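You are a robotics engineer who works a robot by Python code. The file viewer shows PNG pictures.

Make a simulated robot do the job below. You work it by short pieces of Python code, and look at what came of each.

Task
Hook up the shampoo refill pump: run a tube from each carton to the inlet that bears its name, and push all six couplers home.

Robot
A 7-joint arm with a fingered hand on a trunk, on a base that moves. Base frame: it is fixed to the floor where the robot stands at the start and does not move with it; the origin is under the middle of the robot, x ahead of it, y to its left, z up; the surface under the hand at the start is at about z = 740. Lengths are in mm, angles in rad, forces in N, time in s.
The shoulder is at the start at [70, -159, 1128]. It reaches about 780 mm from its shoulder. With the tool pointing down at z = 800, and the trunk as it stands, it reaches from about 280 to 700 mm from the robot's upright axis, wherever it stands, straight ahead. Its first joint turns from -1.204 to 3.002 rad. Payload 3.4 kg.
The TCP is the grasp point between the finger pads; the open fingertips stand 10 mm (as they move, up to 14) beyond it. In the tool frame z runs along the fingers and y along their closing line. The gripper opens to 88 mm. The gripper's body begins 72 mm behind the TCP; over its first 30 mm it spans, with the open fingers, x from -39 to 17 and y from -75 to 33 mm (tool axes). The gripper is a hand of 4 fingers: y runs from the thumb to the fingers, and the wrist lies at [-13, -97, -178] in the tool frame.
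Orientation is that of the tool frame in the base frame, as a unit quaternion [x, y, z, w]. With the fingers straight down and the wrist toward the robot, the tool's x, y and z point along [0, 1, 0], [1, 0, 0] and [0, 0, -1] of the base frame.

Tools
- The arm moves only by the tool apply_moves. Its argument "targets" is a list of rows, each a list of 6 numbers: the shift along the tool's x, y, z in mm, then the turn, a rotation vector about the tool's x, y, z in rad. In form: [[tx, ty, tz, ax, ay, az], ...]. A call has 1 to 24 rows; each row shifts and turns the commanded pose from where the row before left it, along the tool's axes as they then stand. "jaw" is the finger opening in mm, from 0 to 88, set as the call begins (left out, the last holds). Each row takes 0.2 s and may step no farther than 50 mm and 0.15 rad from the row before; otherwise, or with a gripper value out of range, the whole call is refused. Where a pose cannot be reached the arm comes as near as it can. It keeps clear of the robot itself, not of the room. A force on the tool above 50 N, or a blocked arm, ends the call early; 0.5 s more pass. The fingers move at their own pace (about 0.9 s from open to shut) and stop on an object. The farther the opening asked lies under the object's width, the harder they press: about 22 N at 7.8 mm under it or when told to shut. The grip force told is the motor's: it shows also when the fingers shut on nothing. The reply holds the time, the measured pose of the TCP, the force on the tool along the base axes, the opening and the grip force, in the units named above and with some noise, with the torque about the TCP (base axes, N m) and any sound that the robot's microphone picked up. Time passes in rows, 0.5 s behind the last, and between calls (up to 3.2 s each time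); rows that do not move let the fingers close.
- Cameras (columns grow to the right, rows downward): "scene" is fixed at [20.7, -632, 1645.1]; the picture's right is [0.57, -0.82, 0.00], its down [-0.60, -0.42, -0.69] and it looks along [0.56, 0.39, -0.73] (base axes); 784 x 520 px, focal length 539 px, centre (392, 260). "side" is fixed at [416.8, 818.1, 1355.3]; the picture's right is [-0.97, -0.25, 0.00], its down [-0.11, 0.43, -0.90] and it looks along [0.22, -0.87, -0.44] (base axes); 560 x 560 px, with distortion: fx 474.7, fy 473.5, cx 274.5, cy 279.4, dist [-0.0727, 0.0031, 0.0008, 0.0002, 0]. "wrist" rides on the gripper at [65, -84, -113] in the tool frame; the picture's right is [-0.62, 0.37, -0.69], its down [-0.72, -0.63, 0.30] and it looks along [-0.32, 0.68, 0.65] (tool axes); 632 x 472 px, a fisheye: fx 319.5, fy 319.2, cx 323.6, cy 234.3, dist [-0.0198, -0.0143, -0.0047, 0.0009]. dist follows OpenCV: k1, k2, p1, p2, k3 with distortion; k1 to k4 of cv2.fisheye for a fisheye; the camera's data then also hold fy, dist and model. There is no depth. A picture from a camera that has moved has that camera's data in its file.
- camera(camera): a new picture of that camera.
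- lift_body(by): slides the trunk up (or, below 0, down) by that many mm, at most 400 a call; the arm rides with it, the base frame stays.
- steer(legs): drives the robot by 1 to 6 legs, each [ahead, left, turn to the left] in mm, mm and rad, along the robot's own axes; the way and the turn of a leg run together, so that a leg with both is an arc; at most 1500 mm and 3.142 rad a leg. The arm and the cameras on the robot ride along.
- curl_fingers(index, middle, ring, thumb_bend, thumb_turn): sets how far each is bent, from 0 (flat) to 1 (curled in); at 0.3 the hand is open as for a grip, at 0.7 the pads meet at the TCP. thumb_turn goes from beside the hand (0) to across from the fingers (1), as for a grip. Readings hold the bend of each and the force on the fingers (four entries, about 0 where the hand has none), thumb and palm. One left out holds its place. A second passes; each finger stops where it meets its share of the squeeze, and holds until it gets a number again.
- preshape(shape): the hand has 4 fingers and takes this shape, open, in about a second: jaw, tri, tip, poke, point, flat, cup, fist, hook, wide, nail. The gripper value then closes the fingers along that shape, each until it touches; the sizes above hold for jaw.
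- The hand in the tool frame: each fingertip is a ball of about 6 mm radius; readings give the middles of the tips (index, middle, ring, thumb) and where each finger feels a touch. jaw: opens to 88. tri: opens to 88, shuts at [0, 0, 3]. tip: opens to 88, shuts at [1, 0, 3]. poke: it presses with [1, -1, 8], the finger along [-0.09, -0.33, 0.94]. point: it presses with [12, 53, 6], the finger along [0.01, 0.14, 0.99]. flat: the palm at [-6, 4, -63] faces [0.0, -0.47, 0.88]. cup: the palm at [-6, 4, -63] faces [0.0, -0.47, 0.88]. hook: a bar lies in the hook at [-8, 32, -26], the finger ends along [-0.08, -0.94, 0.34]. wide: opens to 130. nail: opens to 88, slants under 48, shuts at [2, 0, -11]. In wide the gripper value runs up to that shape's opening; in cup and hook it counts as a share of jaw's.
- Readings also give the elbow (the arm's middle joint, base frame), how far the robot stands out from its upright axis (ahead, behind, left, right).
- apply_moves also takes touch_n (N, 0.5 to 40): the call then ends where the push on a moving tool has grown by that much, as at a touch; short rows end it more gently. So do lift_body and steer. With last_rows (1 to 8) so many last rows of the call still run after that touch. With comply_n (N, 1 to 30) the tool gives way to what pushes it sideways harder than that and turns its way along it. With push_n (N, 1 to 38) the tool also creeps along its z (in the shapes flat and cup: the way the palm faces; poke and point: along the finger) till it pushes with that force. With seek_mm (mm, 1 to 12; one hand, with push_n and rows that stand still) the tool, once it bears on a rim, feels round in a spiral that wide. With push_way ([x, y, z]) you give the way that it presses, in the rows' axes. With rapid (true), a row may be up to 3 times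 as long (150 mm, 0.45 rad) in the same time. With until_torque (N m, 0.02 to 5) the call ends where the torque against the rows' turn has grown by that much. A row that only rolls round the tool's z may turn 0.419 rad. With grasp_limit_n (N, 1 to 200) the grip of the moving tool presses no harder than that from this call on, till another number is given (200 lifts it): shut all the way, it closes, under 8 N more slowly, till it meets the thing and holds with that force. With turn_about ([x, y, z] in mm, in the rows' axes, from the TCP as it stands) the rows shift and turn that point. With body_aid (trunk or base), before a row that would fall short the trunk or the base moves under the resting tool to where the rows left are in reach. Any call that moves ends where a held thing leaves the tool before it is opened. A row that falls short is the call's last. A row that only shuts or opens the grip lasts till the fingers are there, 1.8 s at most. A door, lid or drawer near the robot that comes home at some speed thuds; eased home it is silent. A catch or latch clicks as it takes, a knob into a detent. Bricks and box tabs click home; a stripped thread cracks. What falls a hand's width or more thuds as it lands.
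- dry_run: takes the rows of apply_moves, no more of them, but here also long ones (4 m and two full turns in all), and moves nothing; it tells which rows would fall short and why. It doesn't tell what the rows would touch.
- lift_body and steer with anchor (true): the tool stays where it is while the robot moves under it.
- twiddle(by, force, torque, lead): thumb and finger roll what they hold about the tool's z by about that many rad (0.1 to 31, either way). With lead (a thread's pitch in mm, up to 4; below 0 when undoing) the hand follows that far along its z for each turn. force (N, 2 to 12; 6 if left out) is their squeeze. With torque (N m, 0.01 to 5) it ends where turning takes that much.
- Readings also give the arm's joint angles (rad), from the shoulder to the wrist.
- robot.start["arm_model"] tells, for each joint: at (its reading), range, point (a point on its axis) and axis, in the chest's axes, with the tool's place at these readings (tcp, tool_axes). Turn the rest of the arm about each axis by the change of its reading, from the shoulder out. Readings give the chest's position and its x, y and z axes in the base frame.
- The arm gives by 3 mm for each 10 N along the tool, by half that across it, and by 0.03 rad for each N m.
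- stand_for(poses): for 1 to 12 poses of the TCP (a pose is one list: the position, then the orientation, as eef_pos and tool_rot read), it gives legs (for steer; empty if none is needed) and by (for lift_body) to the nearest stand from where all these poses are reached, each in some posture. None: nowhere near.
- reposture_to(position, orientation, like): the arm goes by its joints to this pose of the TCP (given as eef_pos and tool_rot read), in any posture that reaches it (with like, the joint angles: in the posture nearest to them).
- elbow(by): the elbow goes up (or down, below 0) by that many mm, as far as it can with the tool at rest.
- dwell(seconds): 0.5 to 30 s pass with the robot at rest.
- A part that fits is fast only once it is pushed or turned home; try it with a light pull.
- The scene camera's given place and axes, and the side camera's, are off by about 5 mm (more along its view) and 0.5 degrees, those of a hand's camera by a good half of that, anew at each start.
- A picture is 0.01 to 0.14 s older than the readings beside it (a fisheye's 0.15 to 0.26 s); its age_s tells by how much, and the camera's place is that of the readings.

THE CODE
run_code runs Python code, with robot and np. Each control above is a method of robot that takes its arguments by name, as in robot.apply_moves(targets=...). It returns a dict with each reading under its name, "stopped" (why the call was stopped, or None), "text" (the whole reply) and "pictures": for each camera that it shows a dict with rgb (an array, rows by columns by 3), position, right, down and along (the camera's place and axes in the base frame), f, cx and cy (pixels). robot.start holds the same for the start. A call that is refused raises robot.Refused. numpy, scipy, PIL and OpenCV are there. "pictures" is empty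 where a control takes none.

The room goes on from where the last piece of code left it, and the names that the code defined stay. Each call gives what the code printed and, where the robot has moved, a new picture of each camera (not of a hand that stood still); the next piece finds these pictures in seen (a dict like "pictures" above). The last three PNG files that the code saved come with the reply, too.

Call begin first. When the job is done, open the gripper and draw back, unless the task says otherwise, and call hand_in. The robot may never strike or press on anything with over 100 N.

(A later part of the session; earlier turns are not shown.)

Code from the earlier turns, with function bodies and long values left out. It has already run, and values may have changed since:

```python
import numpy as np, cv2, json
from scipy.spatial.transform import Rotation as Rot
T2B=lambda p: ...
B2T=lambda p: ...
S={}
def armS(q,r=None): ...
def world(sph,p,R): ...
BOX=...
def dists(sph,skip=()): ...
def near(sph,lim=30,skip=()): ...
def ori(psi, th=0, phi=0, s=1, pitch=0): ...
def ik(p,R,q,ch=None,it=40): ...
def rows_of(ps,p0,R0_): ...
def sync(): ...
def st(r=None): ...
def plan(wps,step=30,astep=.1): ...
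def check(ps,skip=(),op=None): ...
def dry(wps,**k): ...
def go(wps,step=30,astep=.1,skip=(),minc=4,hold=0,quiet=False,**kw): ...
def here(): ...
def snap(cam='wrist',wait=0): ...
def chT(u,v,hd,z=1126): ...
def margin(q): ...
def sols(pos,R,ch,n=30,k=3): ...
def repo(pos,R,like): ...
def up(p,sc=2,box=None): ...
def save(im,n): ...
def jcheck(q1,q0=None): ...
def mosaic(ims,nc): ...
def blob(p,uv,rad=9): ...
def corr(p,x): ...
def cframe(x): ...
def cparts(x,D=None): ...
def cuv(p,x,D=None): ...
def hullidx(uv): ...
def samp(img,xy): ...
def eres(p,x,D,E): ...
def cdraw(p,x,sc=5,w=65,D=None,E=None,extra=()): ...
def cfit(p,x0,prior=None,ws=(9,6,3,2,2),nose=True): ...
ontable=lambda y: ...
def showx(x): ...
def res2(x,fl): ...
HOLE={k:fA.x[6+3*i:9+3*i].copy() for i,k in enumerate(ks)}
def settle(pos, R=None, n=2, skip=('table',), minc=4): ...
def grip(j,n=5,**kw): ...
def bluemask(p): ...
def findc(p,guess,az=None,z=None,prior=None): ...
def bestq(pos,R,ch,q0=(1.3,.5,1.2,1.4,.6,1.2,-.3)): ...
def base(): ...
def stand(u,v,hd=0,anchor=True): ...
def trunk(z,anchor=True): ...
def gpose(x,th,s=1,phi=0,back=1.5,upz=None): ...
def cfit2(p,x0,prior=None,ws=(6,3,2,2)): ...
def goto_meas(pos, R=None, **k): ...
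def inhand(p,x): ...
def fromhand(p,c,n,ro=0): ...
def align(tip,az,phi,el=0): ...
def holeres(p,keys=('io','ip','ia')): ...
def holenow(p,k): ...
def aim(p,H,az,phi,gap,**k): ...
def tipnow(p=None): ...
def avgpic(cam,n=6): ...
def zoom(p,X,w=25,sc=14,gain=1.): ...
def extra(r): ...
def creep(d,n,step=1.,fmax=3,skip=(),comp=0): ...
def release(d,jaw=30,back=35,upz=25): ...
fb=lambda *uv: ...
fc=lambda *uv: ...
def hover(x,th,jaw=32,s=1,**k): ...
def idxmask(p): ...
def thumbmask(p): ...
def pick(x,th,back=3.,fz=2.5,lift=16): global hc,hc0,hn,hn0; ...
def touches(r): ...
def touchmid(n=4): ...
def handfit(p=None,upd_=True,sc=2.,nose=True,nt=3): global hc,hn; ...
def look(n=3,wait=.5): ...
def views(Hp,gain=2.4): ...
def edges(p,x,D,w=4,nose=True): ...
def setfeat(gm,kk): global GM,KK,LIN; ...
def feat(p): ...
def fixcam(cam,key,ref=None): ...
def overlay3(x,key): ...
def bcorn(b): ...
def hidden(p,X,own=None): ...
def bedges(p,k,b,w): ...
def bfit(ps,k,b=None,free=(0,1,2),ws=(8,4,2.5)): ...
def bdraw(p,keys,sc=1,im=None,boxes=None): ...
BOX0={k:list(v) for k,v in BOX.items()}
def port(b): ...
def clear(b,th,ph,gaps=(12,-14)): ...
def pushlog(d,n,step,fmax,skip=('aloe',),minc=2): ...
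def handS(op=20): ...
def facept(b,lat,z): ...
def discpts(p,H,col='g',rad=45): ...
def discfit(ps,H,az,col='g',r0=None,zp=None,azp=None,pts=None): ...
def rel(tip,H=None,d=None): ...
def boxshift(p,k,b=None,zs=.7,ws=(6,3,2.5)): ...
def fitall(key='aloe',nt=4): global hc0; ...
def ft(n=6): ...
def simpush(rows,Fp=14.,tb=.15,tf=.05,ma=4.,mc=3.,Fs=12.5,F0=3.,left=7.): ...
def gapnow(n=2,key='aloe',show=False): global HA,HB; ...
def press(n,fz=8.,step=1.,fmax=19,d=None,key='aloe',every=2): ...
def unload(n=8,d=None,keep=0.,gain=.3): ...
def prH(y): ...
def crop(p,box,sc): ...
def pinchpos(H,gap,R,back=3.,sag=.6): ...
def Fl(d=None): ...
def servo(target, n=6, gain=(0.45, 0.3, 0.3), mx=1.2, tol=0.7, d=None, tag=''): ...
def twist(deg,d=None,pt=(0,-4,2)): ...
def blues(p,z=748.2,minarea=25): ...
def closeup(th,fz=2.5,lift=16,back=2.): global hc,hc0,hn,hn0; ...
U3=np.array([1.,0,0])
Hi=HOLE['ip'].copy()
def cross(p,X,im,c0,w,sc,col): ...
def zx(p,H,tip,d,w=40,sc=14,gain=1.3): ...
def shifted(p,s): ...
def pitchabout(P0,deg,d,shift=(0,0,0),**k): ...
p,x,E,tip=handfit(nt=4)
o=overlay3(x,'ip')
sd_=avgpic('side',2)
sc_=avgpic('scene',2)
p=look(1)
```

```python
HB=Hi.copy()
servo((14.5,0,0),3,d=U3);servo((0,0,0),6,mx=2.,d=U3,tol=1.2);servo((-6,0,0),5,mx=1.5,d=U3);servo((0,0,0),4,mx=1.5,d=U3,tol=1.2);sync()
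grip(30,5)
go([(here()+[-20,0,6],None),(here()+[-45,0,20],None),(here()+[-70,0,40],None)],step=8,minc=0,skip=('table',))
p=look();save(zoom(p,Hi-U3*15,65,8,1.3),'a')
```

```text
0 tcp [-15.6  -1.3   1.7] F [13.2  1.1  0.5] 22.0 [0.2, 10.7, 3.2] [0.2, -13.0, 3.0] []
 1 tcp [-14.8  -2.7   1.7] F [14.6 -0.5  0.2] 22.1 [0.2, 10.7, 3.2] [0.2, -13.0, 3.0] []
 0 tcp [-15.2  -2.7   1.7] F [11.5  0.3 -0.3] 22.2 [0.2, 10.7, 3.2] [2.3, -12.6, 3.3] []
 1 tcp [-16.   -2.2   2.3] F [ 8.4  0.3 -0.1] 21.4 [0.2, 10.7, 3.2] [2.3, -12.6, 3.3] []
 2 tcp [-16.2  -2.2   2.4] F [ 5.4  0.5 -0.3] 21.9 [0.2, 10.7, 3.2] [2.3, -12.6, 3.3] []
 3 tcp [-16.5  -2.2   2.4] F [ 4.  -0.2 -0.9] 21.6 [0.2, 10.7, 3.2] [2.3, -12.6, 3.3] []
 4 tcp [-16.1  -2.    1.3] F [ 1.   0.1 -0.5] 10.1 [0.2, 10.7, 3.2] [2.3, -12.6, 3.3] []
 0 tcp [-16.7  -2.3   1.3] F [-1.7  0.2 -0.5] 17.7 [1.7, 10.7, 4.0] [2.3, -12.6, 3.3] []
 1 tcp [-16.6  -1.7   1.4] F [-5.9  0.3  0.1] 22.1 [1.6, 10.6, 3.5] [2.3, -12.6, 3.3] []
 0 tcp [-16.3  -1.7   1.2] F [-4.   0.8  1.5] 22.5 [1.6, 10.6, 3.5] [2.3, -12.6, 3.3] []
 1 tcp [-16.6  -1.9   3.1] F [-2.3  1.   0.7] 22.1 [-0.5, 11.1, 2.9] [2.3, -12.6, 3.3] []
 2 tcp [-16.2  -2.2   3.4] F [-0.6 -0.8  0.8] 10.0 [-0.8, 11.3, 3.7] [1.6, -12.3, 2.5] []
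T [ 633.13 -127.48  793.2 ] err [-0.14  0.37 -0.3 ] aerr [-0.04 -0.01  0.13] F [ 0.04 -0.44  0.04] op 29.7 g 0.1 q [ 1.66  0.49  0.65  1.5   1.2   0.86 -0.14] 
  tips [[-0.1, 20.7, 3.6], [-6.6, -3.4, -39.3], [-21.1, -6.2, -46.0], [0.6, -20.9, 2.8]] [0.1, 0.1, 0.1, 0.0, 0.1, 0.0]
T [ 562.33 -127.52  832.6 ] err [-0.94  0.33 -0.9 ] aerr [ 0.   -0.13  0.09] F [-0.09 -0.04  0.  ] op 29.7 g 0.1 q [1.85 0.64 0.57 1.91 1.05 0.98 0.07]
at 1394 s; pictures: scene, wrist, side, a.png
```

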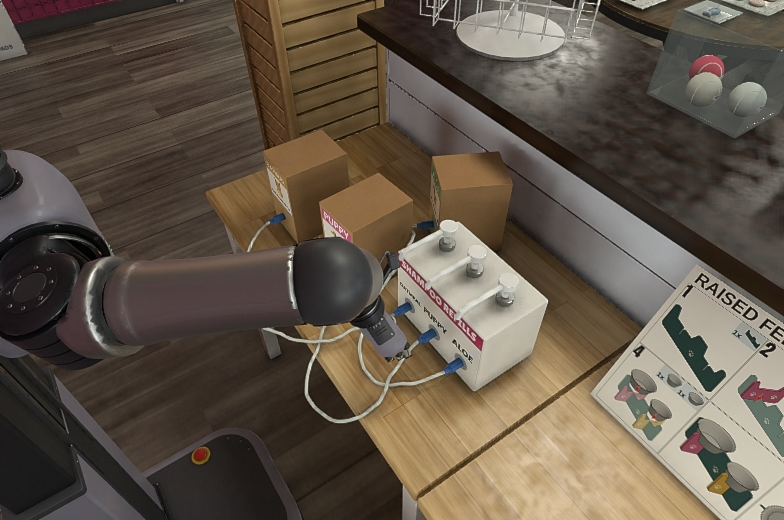

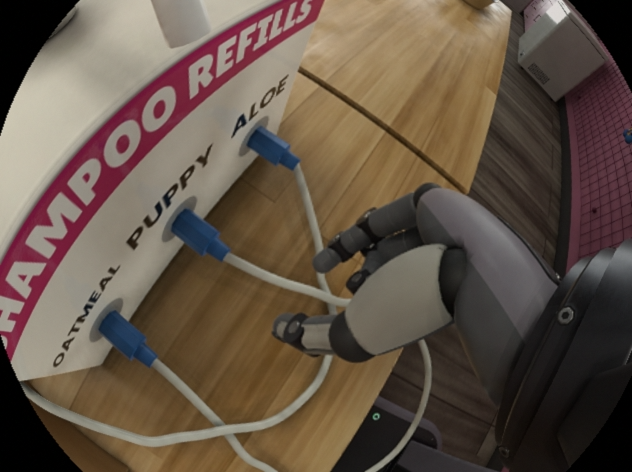

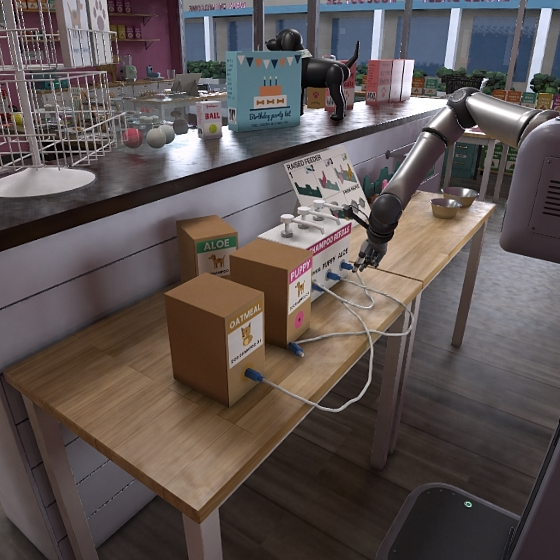

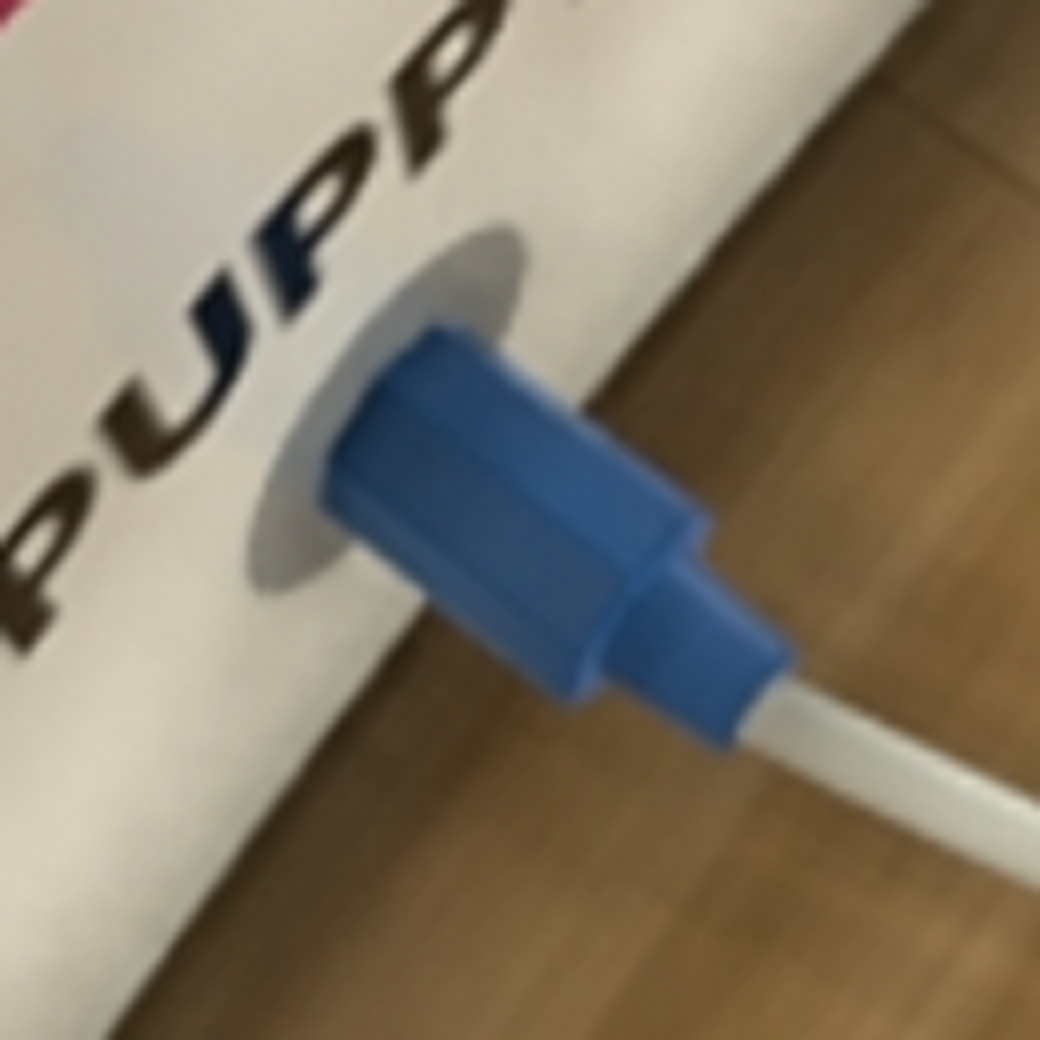

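```python
go([((490,-110,900),ori(0,25,5)),((450,-60,930),ori(0,25,0))],step=20,skip=('table',))
stand(20,300,0,anchor=False)
go([((470,170,850),ori(10,25,0))],step=20,skip=('table',))
p=look();sd_=avgpic('side',2);sc_=avgpic('scene',2);print(blues(sd_),blues(sc_))
save(np.hstack([up(sd_,5,(240,290,380,420)),up(sc_,5,(270,220,400,350))]),'a')
```

```text
T [449.11 -61.21 930.3 ] err [-0.89 -1.21  0.3 ] aerr [ 0.22 -0.21  0.3 ] F [-0.27  0.43  0.3 ] op 29.7 g 0.0 q [1.98 0.33 0.77 2.36 1.28 1.59 0.56] 
T [382.72 171.27 928.6 ] err [0. 0. 0.] aerr [0. 0. 0.] F [-0.37 -0.14 -0.1 ] op 29.7 g 0.0 q [1.98 0.33 0.77 2.36 1.28 1.59 0.56] 
base [ 19.52 296.67  -0.23] 1195.5 [387.0, 258.0, 253.0, 305.0]
T [470.08 172.79 850.6 ] err [0.08 2.79 0.6 ] aerr [ 0.19 -0.01 -0.09] F [-0.25  0.65  0.6 ] op 29.7 g 0.1 q [1.8  0.26 0.6  1.99 1.   1.35 0.33] 
[([362.0, 7.0], 657, [-3367.0, 8055.0]), ([465.0, 5.0], 852, [-1911.0, 8168.0]), ([543.0, 4.0], 302, [-938.0, 8183.0]), ([286.0, 9.0], 334, [-4627.0, 7927.0]), ([219.0, 13.0], 464, [-5976.0, 7867.0]), ([398.0, 38.0], 146, [-9806.0, 25572.0]), ([348.0, 40.0], 931, [-14453.0, 29234.0]), ([280.0, 25.0], 79, [-7620.0, 12105.0]), ([236.0, 39.0], 343, [-18425.0, 23460.0]), ([427.0, 50.0], 1310, [-50445.0, 149937.0]), ([490.0, 49.0], 1771, [-14685.0, 68209.0]), ([524.0, 55.0], 611, [-101372.0, 634189.0]), ([195.0, 43.0], 393, [-32309.0, 34682.0]), ([557.0, 61.0], 204, [8854.0, -83323.0]), ([297.0, 58.0], 35, [24266.0, -36762.0]), ([249.0, 60.0], 47, [20739.0, -25532.0]), ([268.0, 103.0], 1586, [3695.0, -4056.0]), ([268.0, 82.0], 29, [6233.0, -7545.0]), ([346.0, 266.0], 58, [683.0, -298.0]), ([334.0, 276.0], 57, [680.0, -213.0]), ([316.0, 288.0], 36, [682.0, -118.0]), ([295.0, 348.0], 75, [571.0, 164.0]), ([254.0, 375.0], 114, [587.0, 295.0])]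 [([277.0, 218.0], 86, [561.0, 390.0]), ([425.0, 224.0], 73, [851.0, 168.0]), ([321.0, 272.0], 99, [565.0, 175.0]), ([403.0, 309.0], 128, [657.0, -14.0]), ([427.0, 336.0], 143, [657.0, -98.0]), ([453.0, 366.0], 166, [658.0, -183.0])]
at 1402 s; pictures: scene, wrist, side, a.png
```

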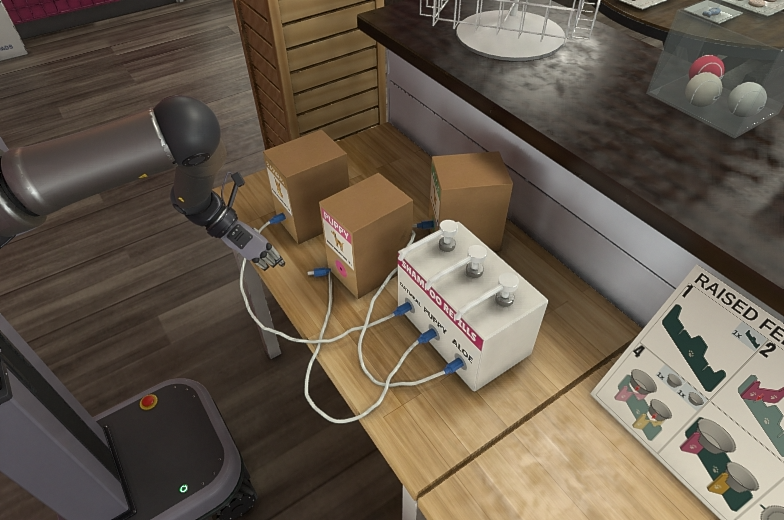

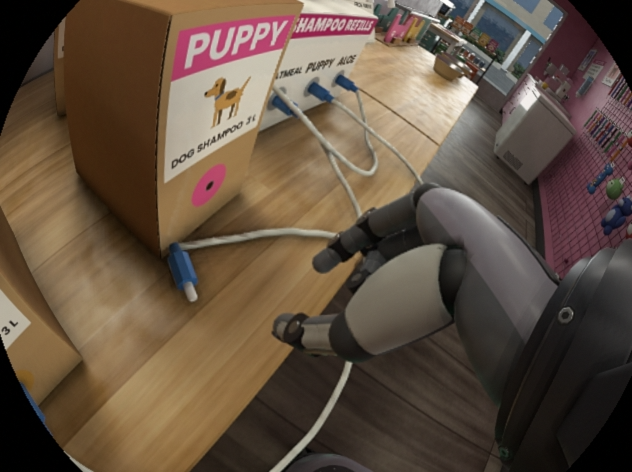

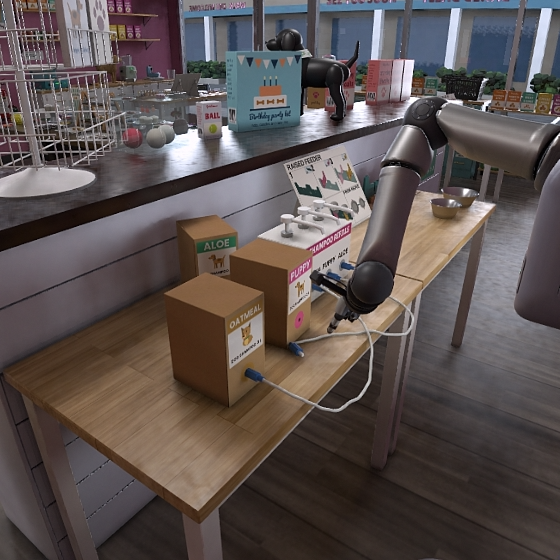

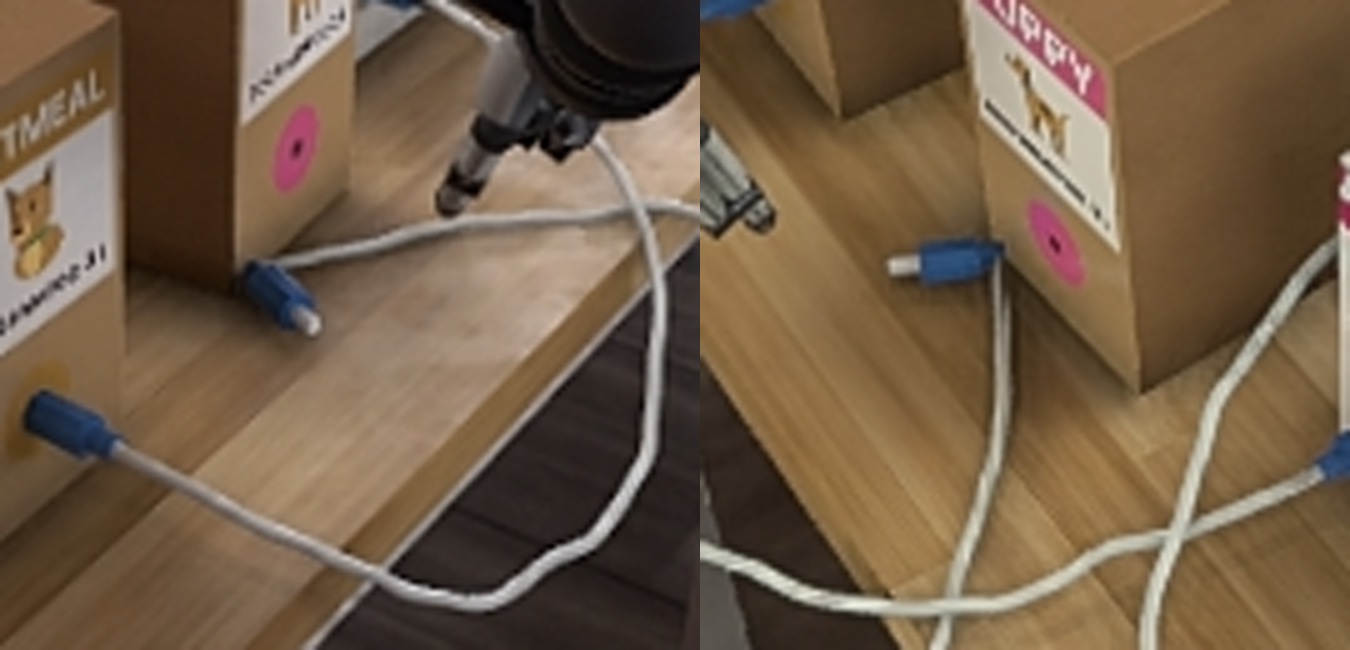

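```python
x,E=findc(p,(565,176),150);xBl=x.copy()
BOX['puppy']=bfit([p],'puppy');print(port(BOX['puppy']),holenow(p,'cp'))
az=np.degrees(x[3])
for th in (0,-10,-20,-30):
  for ph in (0,-8):
    g,R=gpose(x,th,back=-2,upz=748.,phi=ph);q,e=ik(T2B(g),R,S['r']['joint angles'])
    print(th,ph,g,near(np.vstack([world(handS(28),T2B(g),R),armS(q)]),40,('table',)),np.round(q,2),round(e,2))
save(np.hstack([cdraw(p,x,E=E)[:472],bdraw(p,['puppy','oat'])]),'a')
```

```text
coupler [562.95 172.08 748.18 154.73   0.38   2.98] (76, 0.24)
puppy [663.58 125.09   4.67  72.76  56.58 740.   939.58] 47 0.35
[591.06 119.17 790.1 ] [589.47 119.63 790.5 ]
0 0 [561.14 172.93 751.  ] {'puppy': (-13.9, 45)} [ 1.56  0.16  0.07  1.06 -2.03  0.62  0.87] 0.0
0 -8 [560.96 172.55 750.97] {'puppy': (-13.2, 20)} [ 1.52  0.13 -0.05  1.04 -1.73  0.81  0.68] 0.0
-10 0 [560.67 173.15 750.95] {'puppy': (-3.7, 23)} [ 1.62  0.16  0.08  1.25 -1.62  0.49  0.35] 0.0
-10 -8 [560.49 172.78 750.93] {'puppy': (-6.2, 19)} [ 1.57  0.04 -0.15  1.23 -1.33  0.8   0.28] 0.0
-20 0 [560.21 173.37 750.82] {'puppy': (4.0, 18)} [ 1.65 -0.01 -0.09  1.38 -1.03  0.62 -0.12] 0.0
-20 -8 [560.05 173.01 750.79] {'puppy': (0.5, 18)} [ 1.58 -0.09 -0.26  1.36 -0.93  0.89 -0.03] 0.0
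-30 0 [559.78 173.57 750.6 ] {'puppy': (10.3, 18)} [ 1.61 -0.18 -0.24  1.47 -0.64  0.8  -0.37] 0.0
-30 -8 [559.63 173.24 750.57] {'puppy': (8.2, 18)} [ 1.54 -0.22 -0.36  1.45 -0.61  1.02 -0.25] 0.0
at 1402 s; pictures: a.png
```

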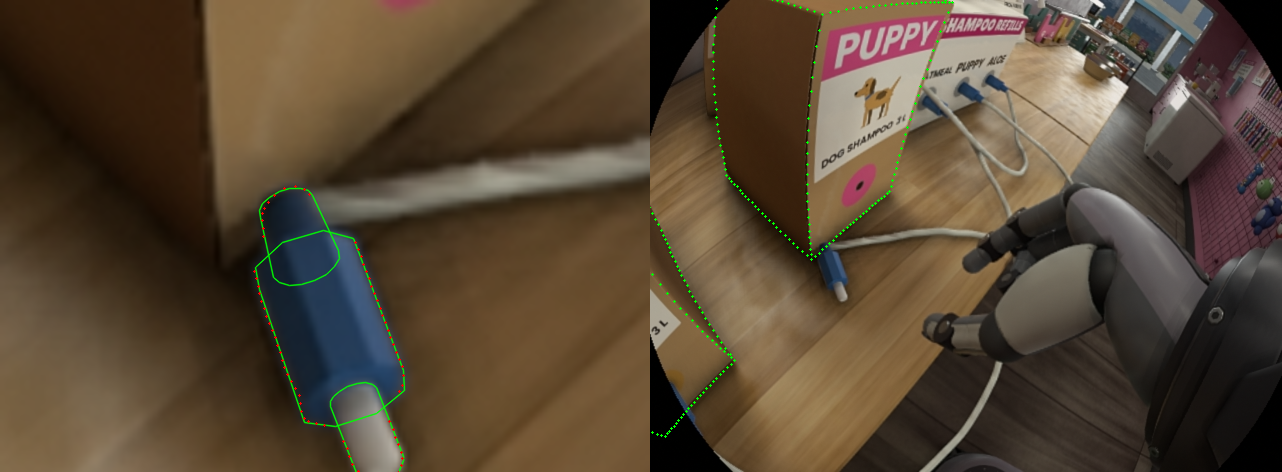

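```python
g,R=gpose(xBl,-30,back=-2,upz=748.);n=np.array([np.cos(xBl[3]),np.sin(xBl[3]),0])
wp=[((470,170,860),ori(60,5)),((490,180,845),ori(115,-15)),(g+n*25+[0,0,50],R),(g+n*10+[0,0,22],R)]
dry(wp,skip=('table',))
```

```text
({'puppy': (19.5, 18)}, 0.001, array([ 1.71,  0.21,  0.17,  1.59, -0.65,  0.59, -0.88]))
every row is in reach
fingertips at the last pose, as now bent (base frame): [[596.0, -14.0, 771.0], [568.0, -20.0, 811.0], [572.0, -28.0, 824.0], [564.0, -43.0, 770.0]]
at 1402 s; pictures: scene, wrist, side
```

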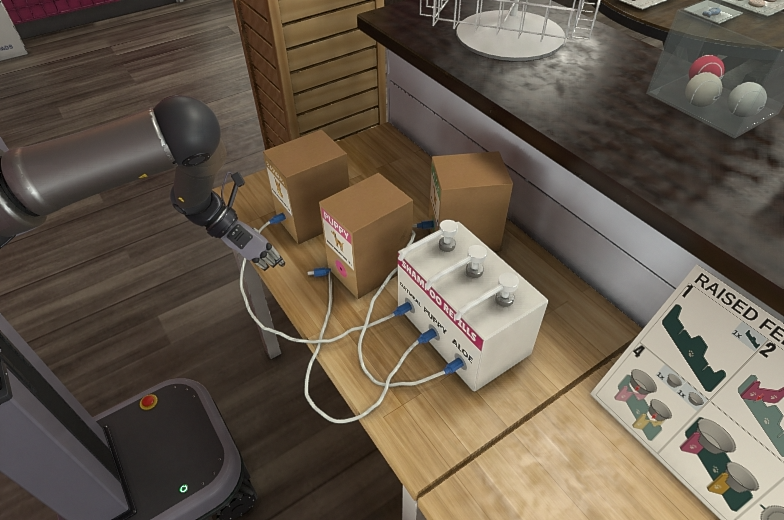

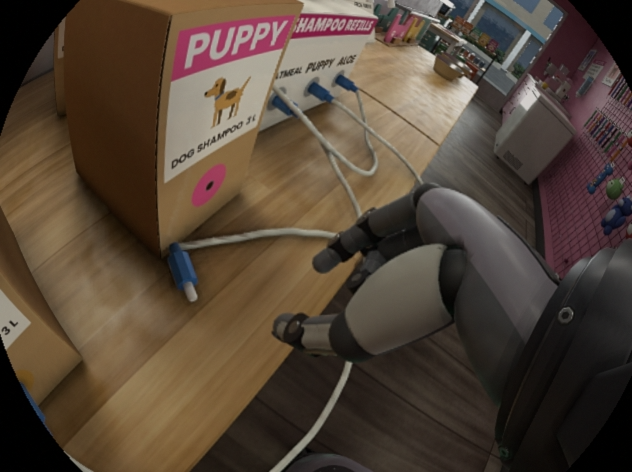

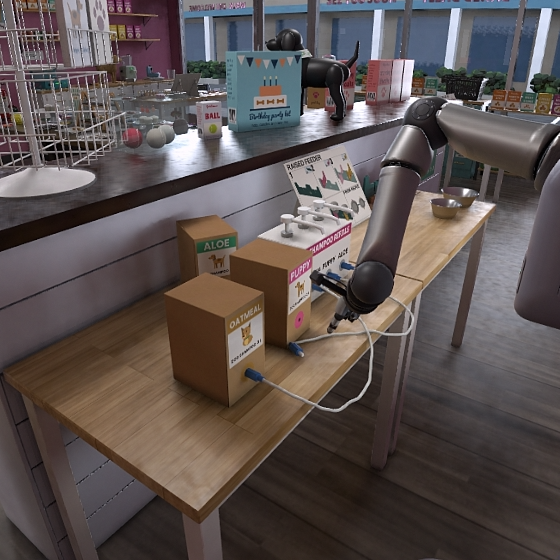

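```python
go(wp,skip=('table',),step=15,astep=.07)
p=look();x,E=findc(p,xBl[:2],155);save(cdraw(p,x,E=E),'a');xBl=x.copy()
```

```text
T [551.73 180.59 772.1 ] err [ 0.99  2.75 -0.5 ] aerr [-0.36  0.04  0.12] F [-0.28 -0.11 -0.2 ] op 29.7 g 0.0 q [ 1.72  0.2   0.17  1.6  -0.63  0.58 -0.9 ] 
coupler [560.59 173.04 748.64 154.77  -0.07   0.63] (78, 0.18)
at 1413 s; pictures: scene, wrist, side, a.png
```

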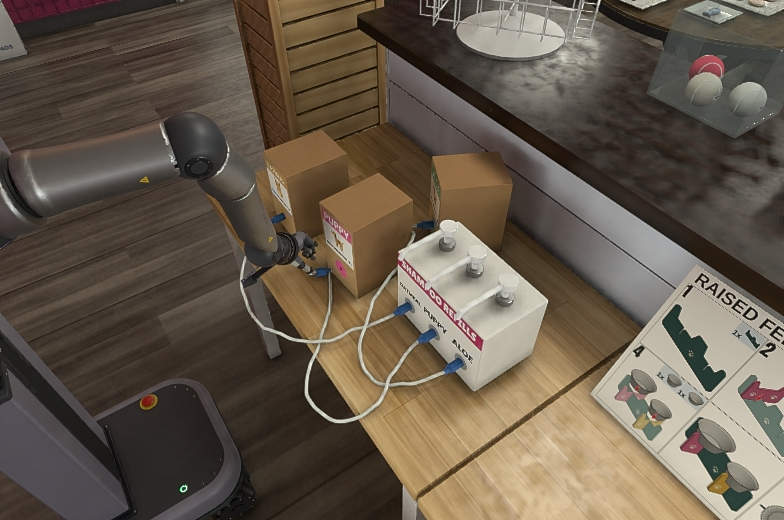

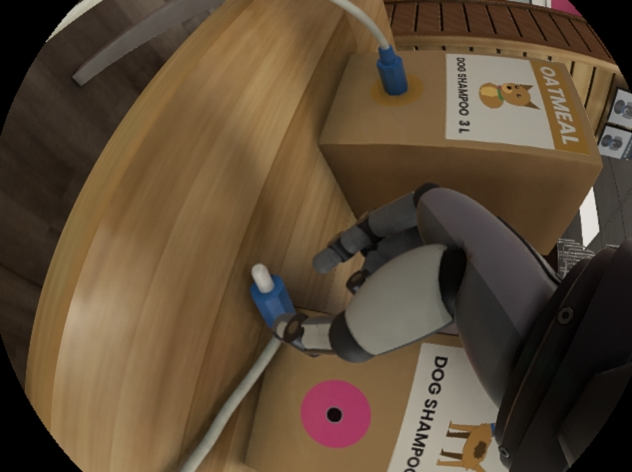

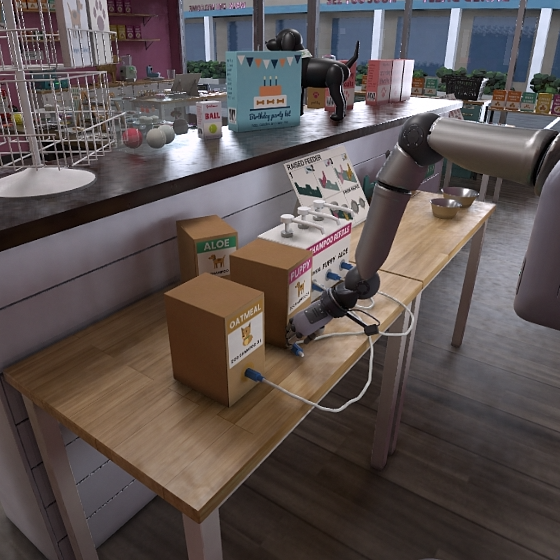

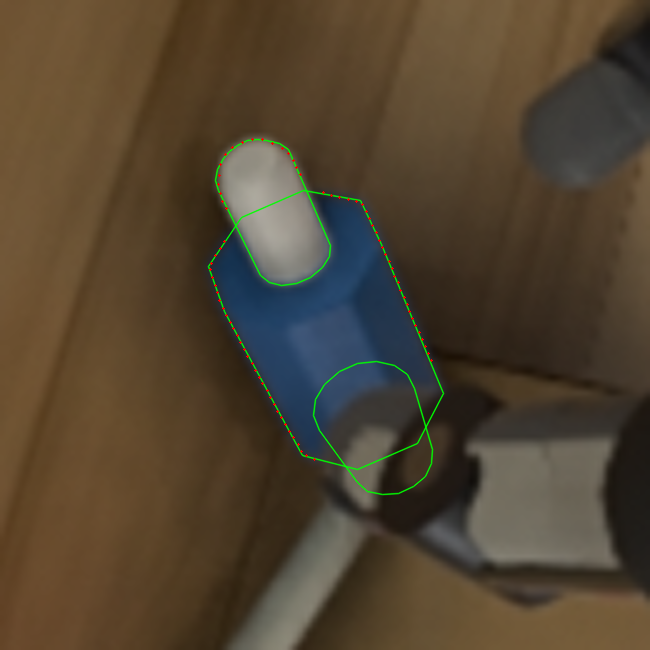

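```python
pfront=p
p=pick(xBl,-30,back=-0.5,lift=12)
```

```text
on table [560.55 173.01 748.59 154.8   -0.     0.81] (78, 0.16)
T [557.85 172.65 750.  ] err [1.09 1.36 1.97] aerr [-0.12 -0.19  0.03] F [-0.4   0.26  3.86] op 27.9 g 0.1 q [ 1.63  0.22  0.19  1.49 -0.69  0.57 -0.86] ['touch: [[1.7, 22.1, 9.7], -, -, [3.3, -23.6, 10.5]]']
[3.6, 0.0, 0.1, 0.0, 0.6, 0.1]
T [559.47 173.16 750.5 ] err [2.71 1.87 2.47] aerr [-0.12 -0.3   0.04] F [0.25 1.49 4.56] op 9.0 g 22.3 q [ 1.63  0.22  0.19  1.49 -0.69  0.57 -0.86] ['touch: [[1.6, 10.1, 4.8], -, -, [0.3, -8.5, 1.6]]']
  tips [[-0.4, 10.7, 4.4], [-7.3, -2.7, -47.8], [-20.8, -5.7, -52.1], [0.1, -11.4, 2.1]] [25.6, 0.1, 0.0, 0.0, 21.0, 0.0]
T [558.26 174.09 760.4 ] err [1.5  2.8  0.37] aerr [-0.33  0.04 -0.04] F [ 0.53  0.31 -0.5 ] op 9.8 g 10.0 q [ 1.67  0.22  0.18  1.53 -0.68  0.56 -0.87] ['touch: [[2.2, 8.4, 3.1], -, -, [-0.6, -9.2, 1.9]]']
coupler [559.9  171.68 758.71 154.18   2.29  -3.84] (50, 0.34) hand [ 0.38 -0.81  2.77] [ 0.84  0.01 -0.54] pitch -32.4 tip [535.49 183.49 759.8 ] touch [ 1.93  7.73  3.9   0.57 -9.37  3.07]
at 1428 s; pictures: scene, wrist, side, a.png
```

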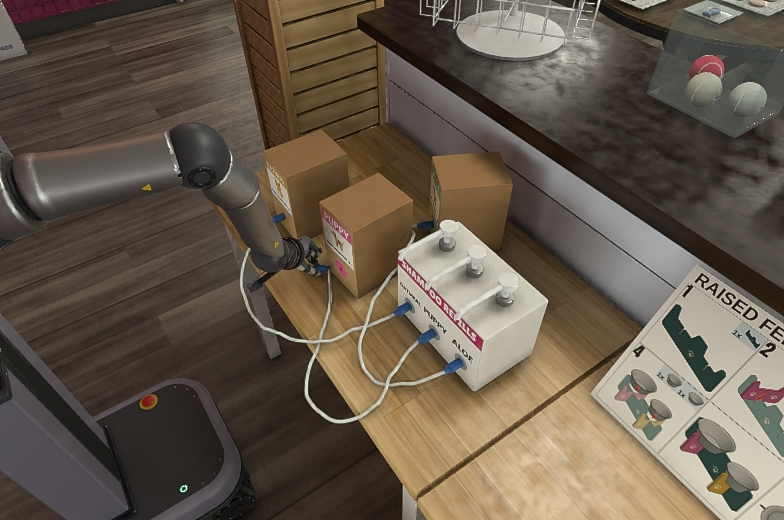

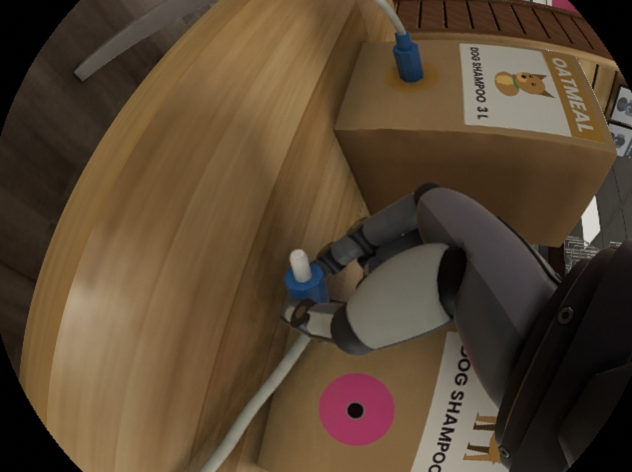

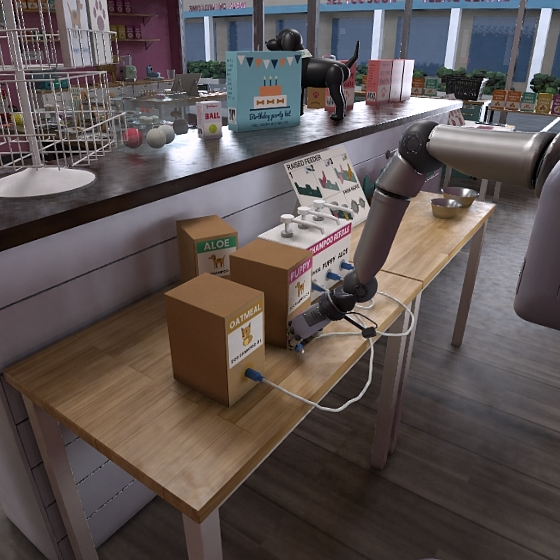

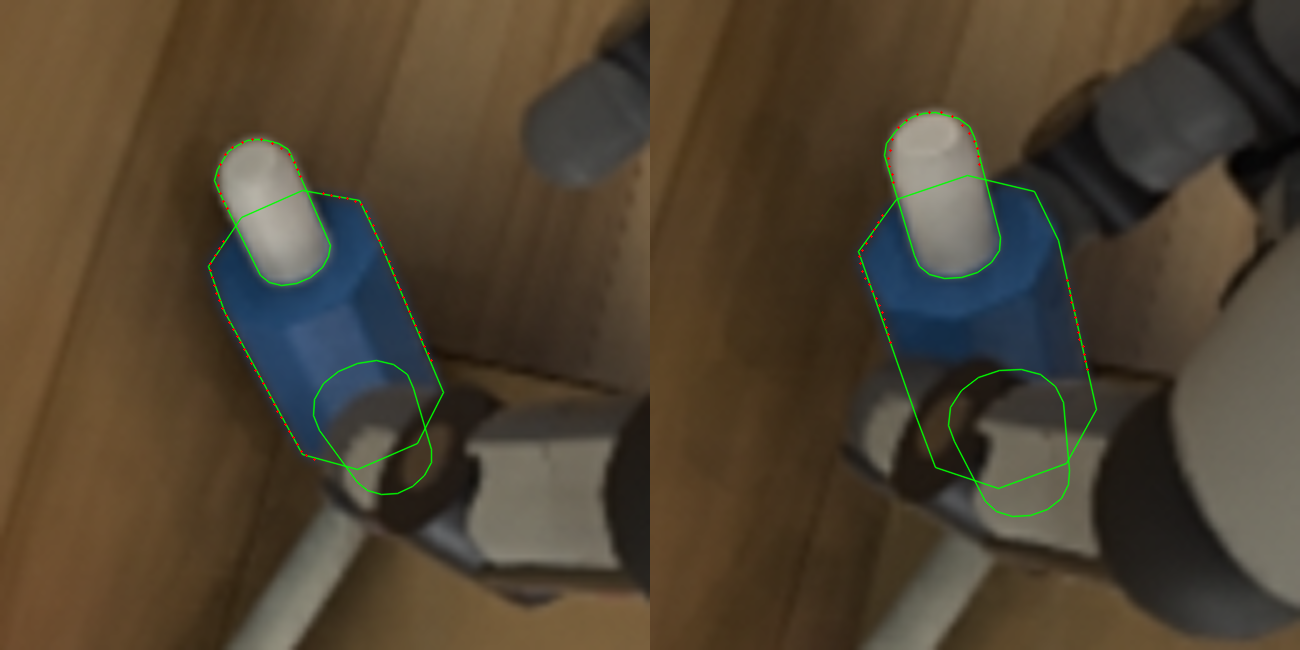

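```python
print(st())
for c in ['scene','side','wrist']:
    r=robot.camera(camera=c)
    from PIL import Image
    Image.fromarray(r['pictures'][c]['rgb']).save(f'/tmp/cur_{c}.png')
```

```text
T [558.43 173.94 760.6 ] err [1.66 2.65 0.57] aerr [-0.33  0.04 -0.04] F [-0.38 -0.32 -0.04] op 10.6 g 9.9 q [ 1.67  0.22  0.18  1.53 -0.68  0.56 -0.87] ['touch: [[2.7, 8.5, 4.4], -, -, [0.6, -8.6, 2.7]]']
None
at 1428 s; pictures: cur_scene.png, cur_side.png, cur_wrist.png
```

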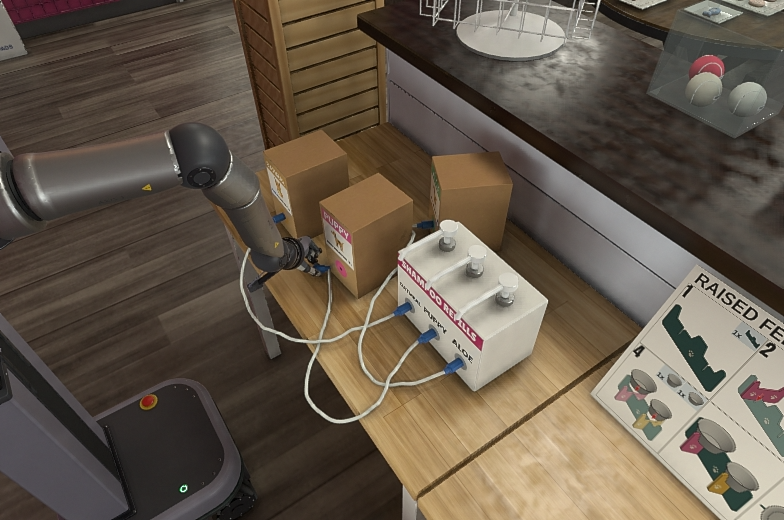

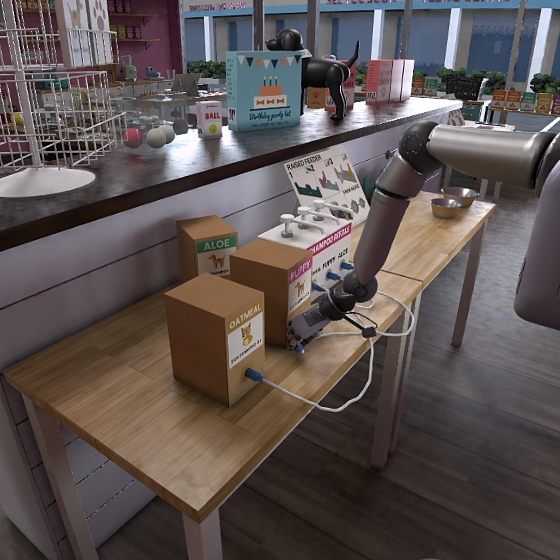

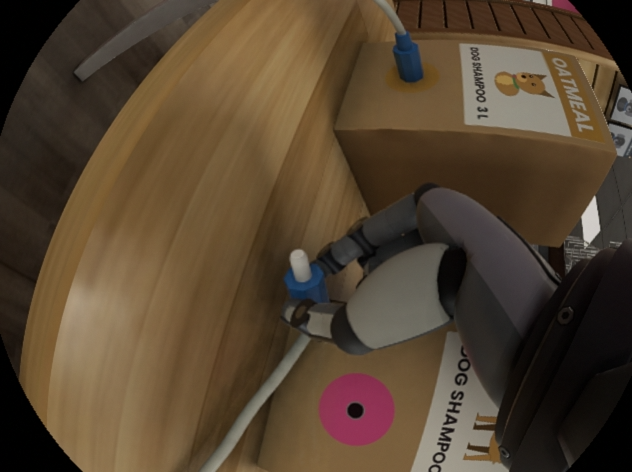

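```python
print(BOX,BOX0,HOLE,base())
```

```text
{'oat': [np.float64(640.390522742218), np.float64(340.7358390820376), np.float64(-0.20054076549842523), np.float64(74.49328460225586), np.float64(56.538829006927386), np.float64(740.0), np.float64(938.7027870624074)], 'puppy': [np.float64(663.5777522617211), np.float64(125.08962894546585), np.float64(4.669054032113564), np.float64(72.76058293905962), np.float64(56.575724859277734), np.float64(740.0), np.float64(939.5779674622579)], 'aloe': [np.float64(899.039394859589), np.float64(80.90484098822871), np.float64(-27.95039657411495), np.float64(74.11611849341426), np.float64(56.75286537763834), np.float64(740.0), np.float64(939.9935072029356)], 'pump': [724.5, -125.7, 0, 75, 123, 740, 913], 'heads': [735, -126, 0, 22, 102, 913, 972], 'table': [745, 129, 0, 288, 465, 700, 740], 'table2': [745, -820, 0, 288, 470, 700, 740], 'wall': [1132, 0, 0, 100, 1500, 0, 1020], 'counter': [1175, 0, 0, 200, 1500, 1015, 1062], 'board': [950, -560, 0, 85, 210, 742.0, 1010], 'rack': [1210, 328, 0, 265, 265, 1062, 1900], 'sp0': [675, -46, 0, 52, 6, 936, 966], 'sp1': [675, -126, 0, 52, 6, 936, 966], 'sp2': [675, -206, 0, 52, 6, 936, 966]} {'oat': [np.float64(640.390522742218), np.float64(340.7358390820376), np.float64(-0.20054076549842523), np.float64(74.49328460225586), np.float64(56.538829006927386), np.float64(740.0), np.float64(938.7027870624074)], 'puppy': [np.float64(664.4359312279659), np.float64(126.92074527320533), np.float64(3.8158188699281563), np.float64(72.76058293905962), np.float64(56.575724859277734), np.float64(740.0), np.float64(939.5779674622579)], 'aloe': [np.float64(875.2720486458213), np.float64(90.236262992726), np.float64(-14.942259114926706), np.float64(74.1650085394479), np.float64(56.67814579761345), np.float64(740.0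), np.float64(939.9935072029356)], 'pump': [np.float64(725.8938666575973), np.float64(-125.66072580429308), np.float64(0.0), np.float64(72.63601907530314), np.float64(124.29867064680677), np.float64(740.0), np.float64(907.0714395029813)], 'heads': [735, -126, 0, 22, 102, 913, 972], 'table': [745, 129, 0, 288, 465, 700, 740], 'table2': [745, -820, 0, 288, 470, 700, 740], 'wall': [1135, 0, 0, 100, 1500, 0, 1020], 'counter': [1175, 0, 0, 200, 1500, 1015, 1062], 'board': [950, -560, 0, 85, 210, 742.0, 1010], 'rack': [1250, 330, 0, 200, 220, 1062, 1700], 'sp0': [675, -46, 0, 52, 6, 936, 966], 'sp1': [675, -126, 0, 52, 6, 936, 966], 'sp2': [675, -206, 0, 52, 6, 936, 966]} {'io': array([649.45, -46.03, 790.26]), 'ip': array([ 649.43, -125.68,  790.07]), 'ia': array([ 649.54, -205.5 ,  789.74]), 'cp': array([588.01, 118.55, 790.36]), 'co': array([564.9, 341.5, 790.1]), 'ca': array([839.9, 112.2, 790.1])} [ 19.55 296.89  -0.23]
at 1428 s; pictures: none, as the robot has not moved
```

```python
sync()
print(here())
w=[([525,190,764],ori(155,-30)),([515,185,764],ori(120,-30)),([512,175,764],ori(80,-30))]
dry(w,skip=('table',))
dry(w+[([512,175,750],ori(80,-30)),([512,175,750],ori(80,0)),([512,175,750],ori(80,27))],skip=('table',))
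dry(w+[([512,175,750],ori(80,27)),([520,140,790],ori(40,27)),([545,115,790],ori(4.5,27,-3)),([574,118,790],ori(4.5,27,-3))],skip=('table',))
```

```text
[558.43 173.94 760.6 ]
({'puppy': (23.1, 18)}, 0.001, array([ 1.63, -0.08,  0.35,  1.49,  1.08,  1.01, -1.16]))
every row is in reach
fingertips at the last pose, as now bent (base frame): [[549.0, -24.0, 759.0], [547.0, -2.0, 810.0], [541.0, -8.0, 822.0], [529.0, -12.0, 761.0]]
({'puppy': (23.1, 18)}, 0.001, array([ 1.42,  0.7 ,  0.69,  1.64, -0.3 ,  0.51, -0.27]))
every row is in reach
fingertips at the last pose, as now bent (base frame): [[551.0, -21.0, 747.0], [524.0, -42.0, 790.0], [514.0, -54.0, 789.0], [530.0, -10.0, 748.0]]
({'puppy': (9.5, 26)}, 0.001, array([ 1.35,  0.44,  0.98,  1.41,  0.72,  1.39, -0.1 ]))
every row is in reach
fingertips at the last pose, as now bent (base frame): [[578.0, -105.0, 788.0], [551.0, -82.0, 830.0], [537.0, -76.0, 829.0], [583.0, -82.0, 788.0]]
at 1428 s; pictures: scene, wrist, side
```

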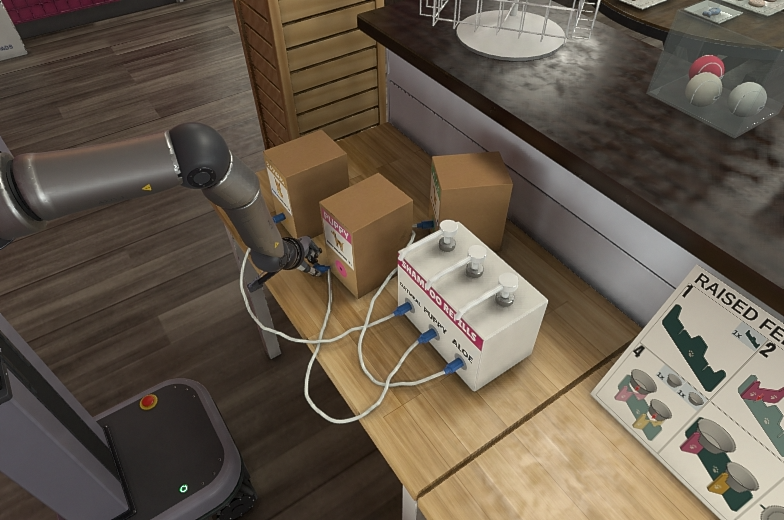

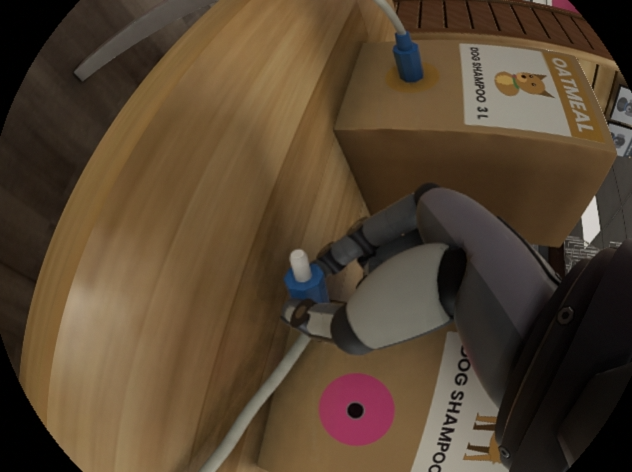

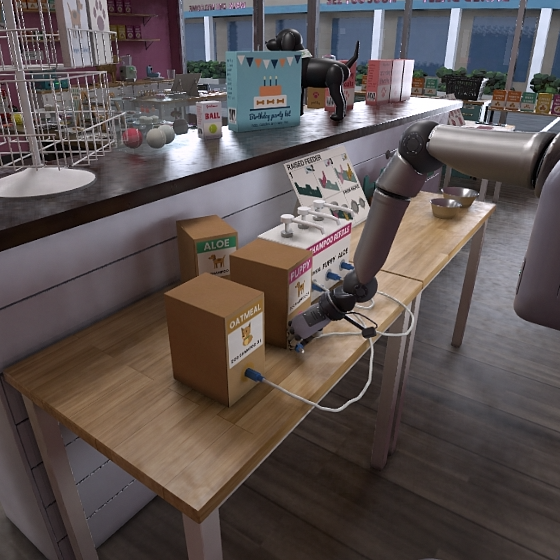

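```python
go([([525,185,764],ori(155,-30))],step=10,skip=('table',))
go([([515,175,764],ori(120,-30)),([515,165,764],ori(80,-30))],step=10,astep=.06,skip=('table',))
p,x,E,tip=handfit(nt=2,sc=3);save(cdraw(p,x,E=E),'a')
```

```text
T [525.97 185.04 763.3 ] err [ 0.97  0.04 -0.7 ] aerr [ 0.23 -0.29  0.3 ] F [ 0.32  0.01 -0.3 ] op 10.5 g 10.5 q [ 1.71  0.19  0.15  1.67 -0.59  0.68 -0.95] ['touch: [[2.3, 7.9, 3.8], -, -, [2.3, -8.9, 2.8]]']
T [513.77 164.78 763.8 ] err [-1.23 -0.22 -0.2 ] aerr [ 0.1  -0.07  0.1 ] F [-0.25  0.65  0.8 ] op 10.5 g 9.7 q [ 1.63 -0.05  0.35  1.5   1.04  1.   -1.16] ['touch: [[2.2, 8.0, 4.5], -, -, [1.8, -8.9, 1.7]]']
coupler [512.79 161.94 760.77  80.17   4.56  11.22] (20, 0.29) hand [ 0.22 -0.8   3.19] [ 0.83 -0.   -0.56] pitch -34.3 tip [517.4  188.59 762.93] touch [ 2.2   7.3   3.55  1.7  -8.9   1.75]
at 1437 s; pictures: scene, wrist, side, a.png
```

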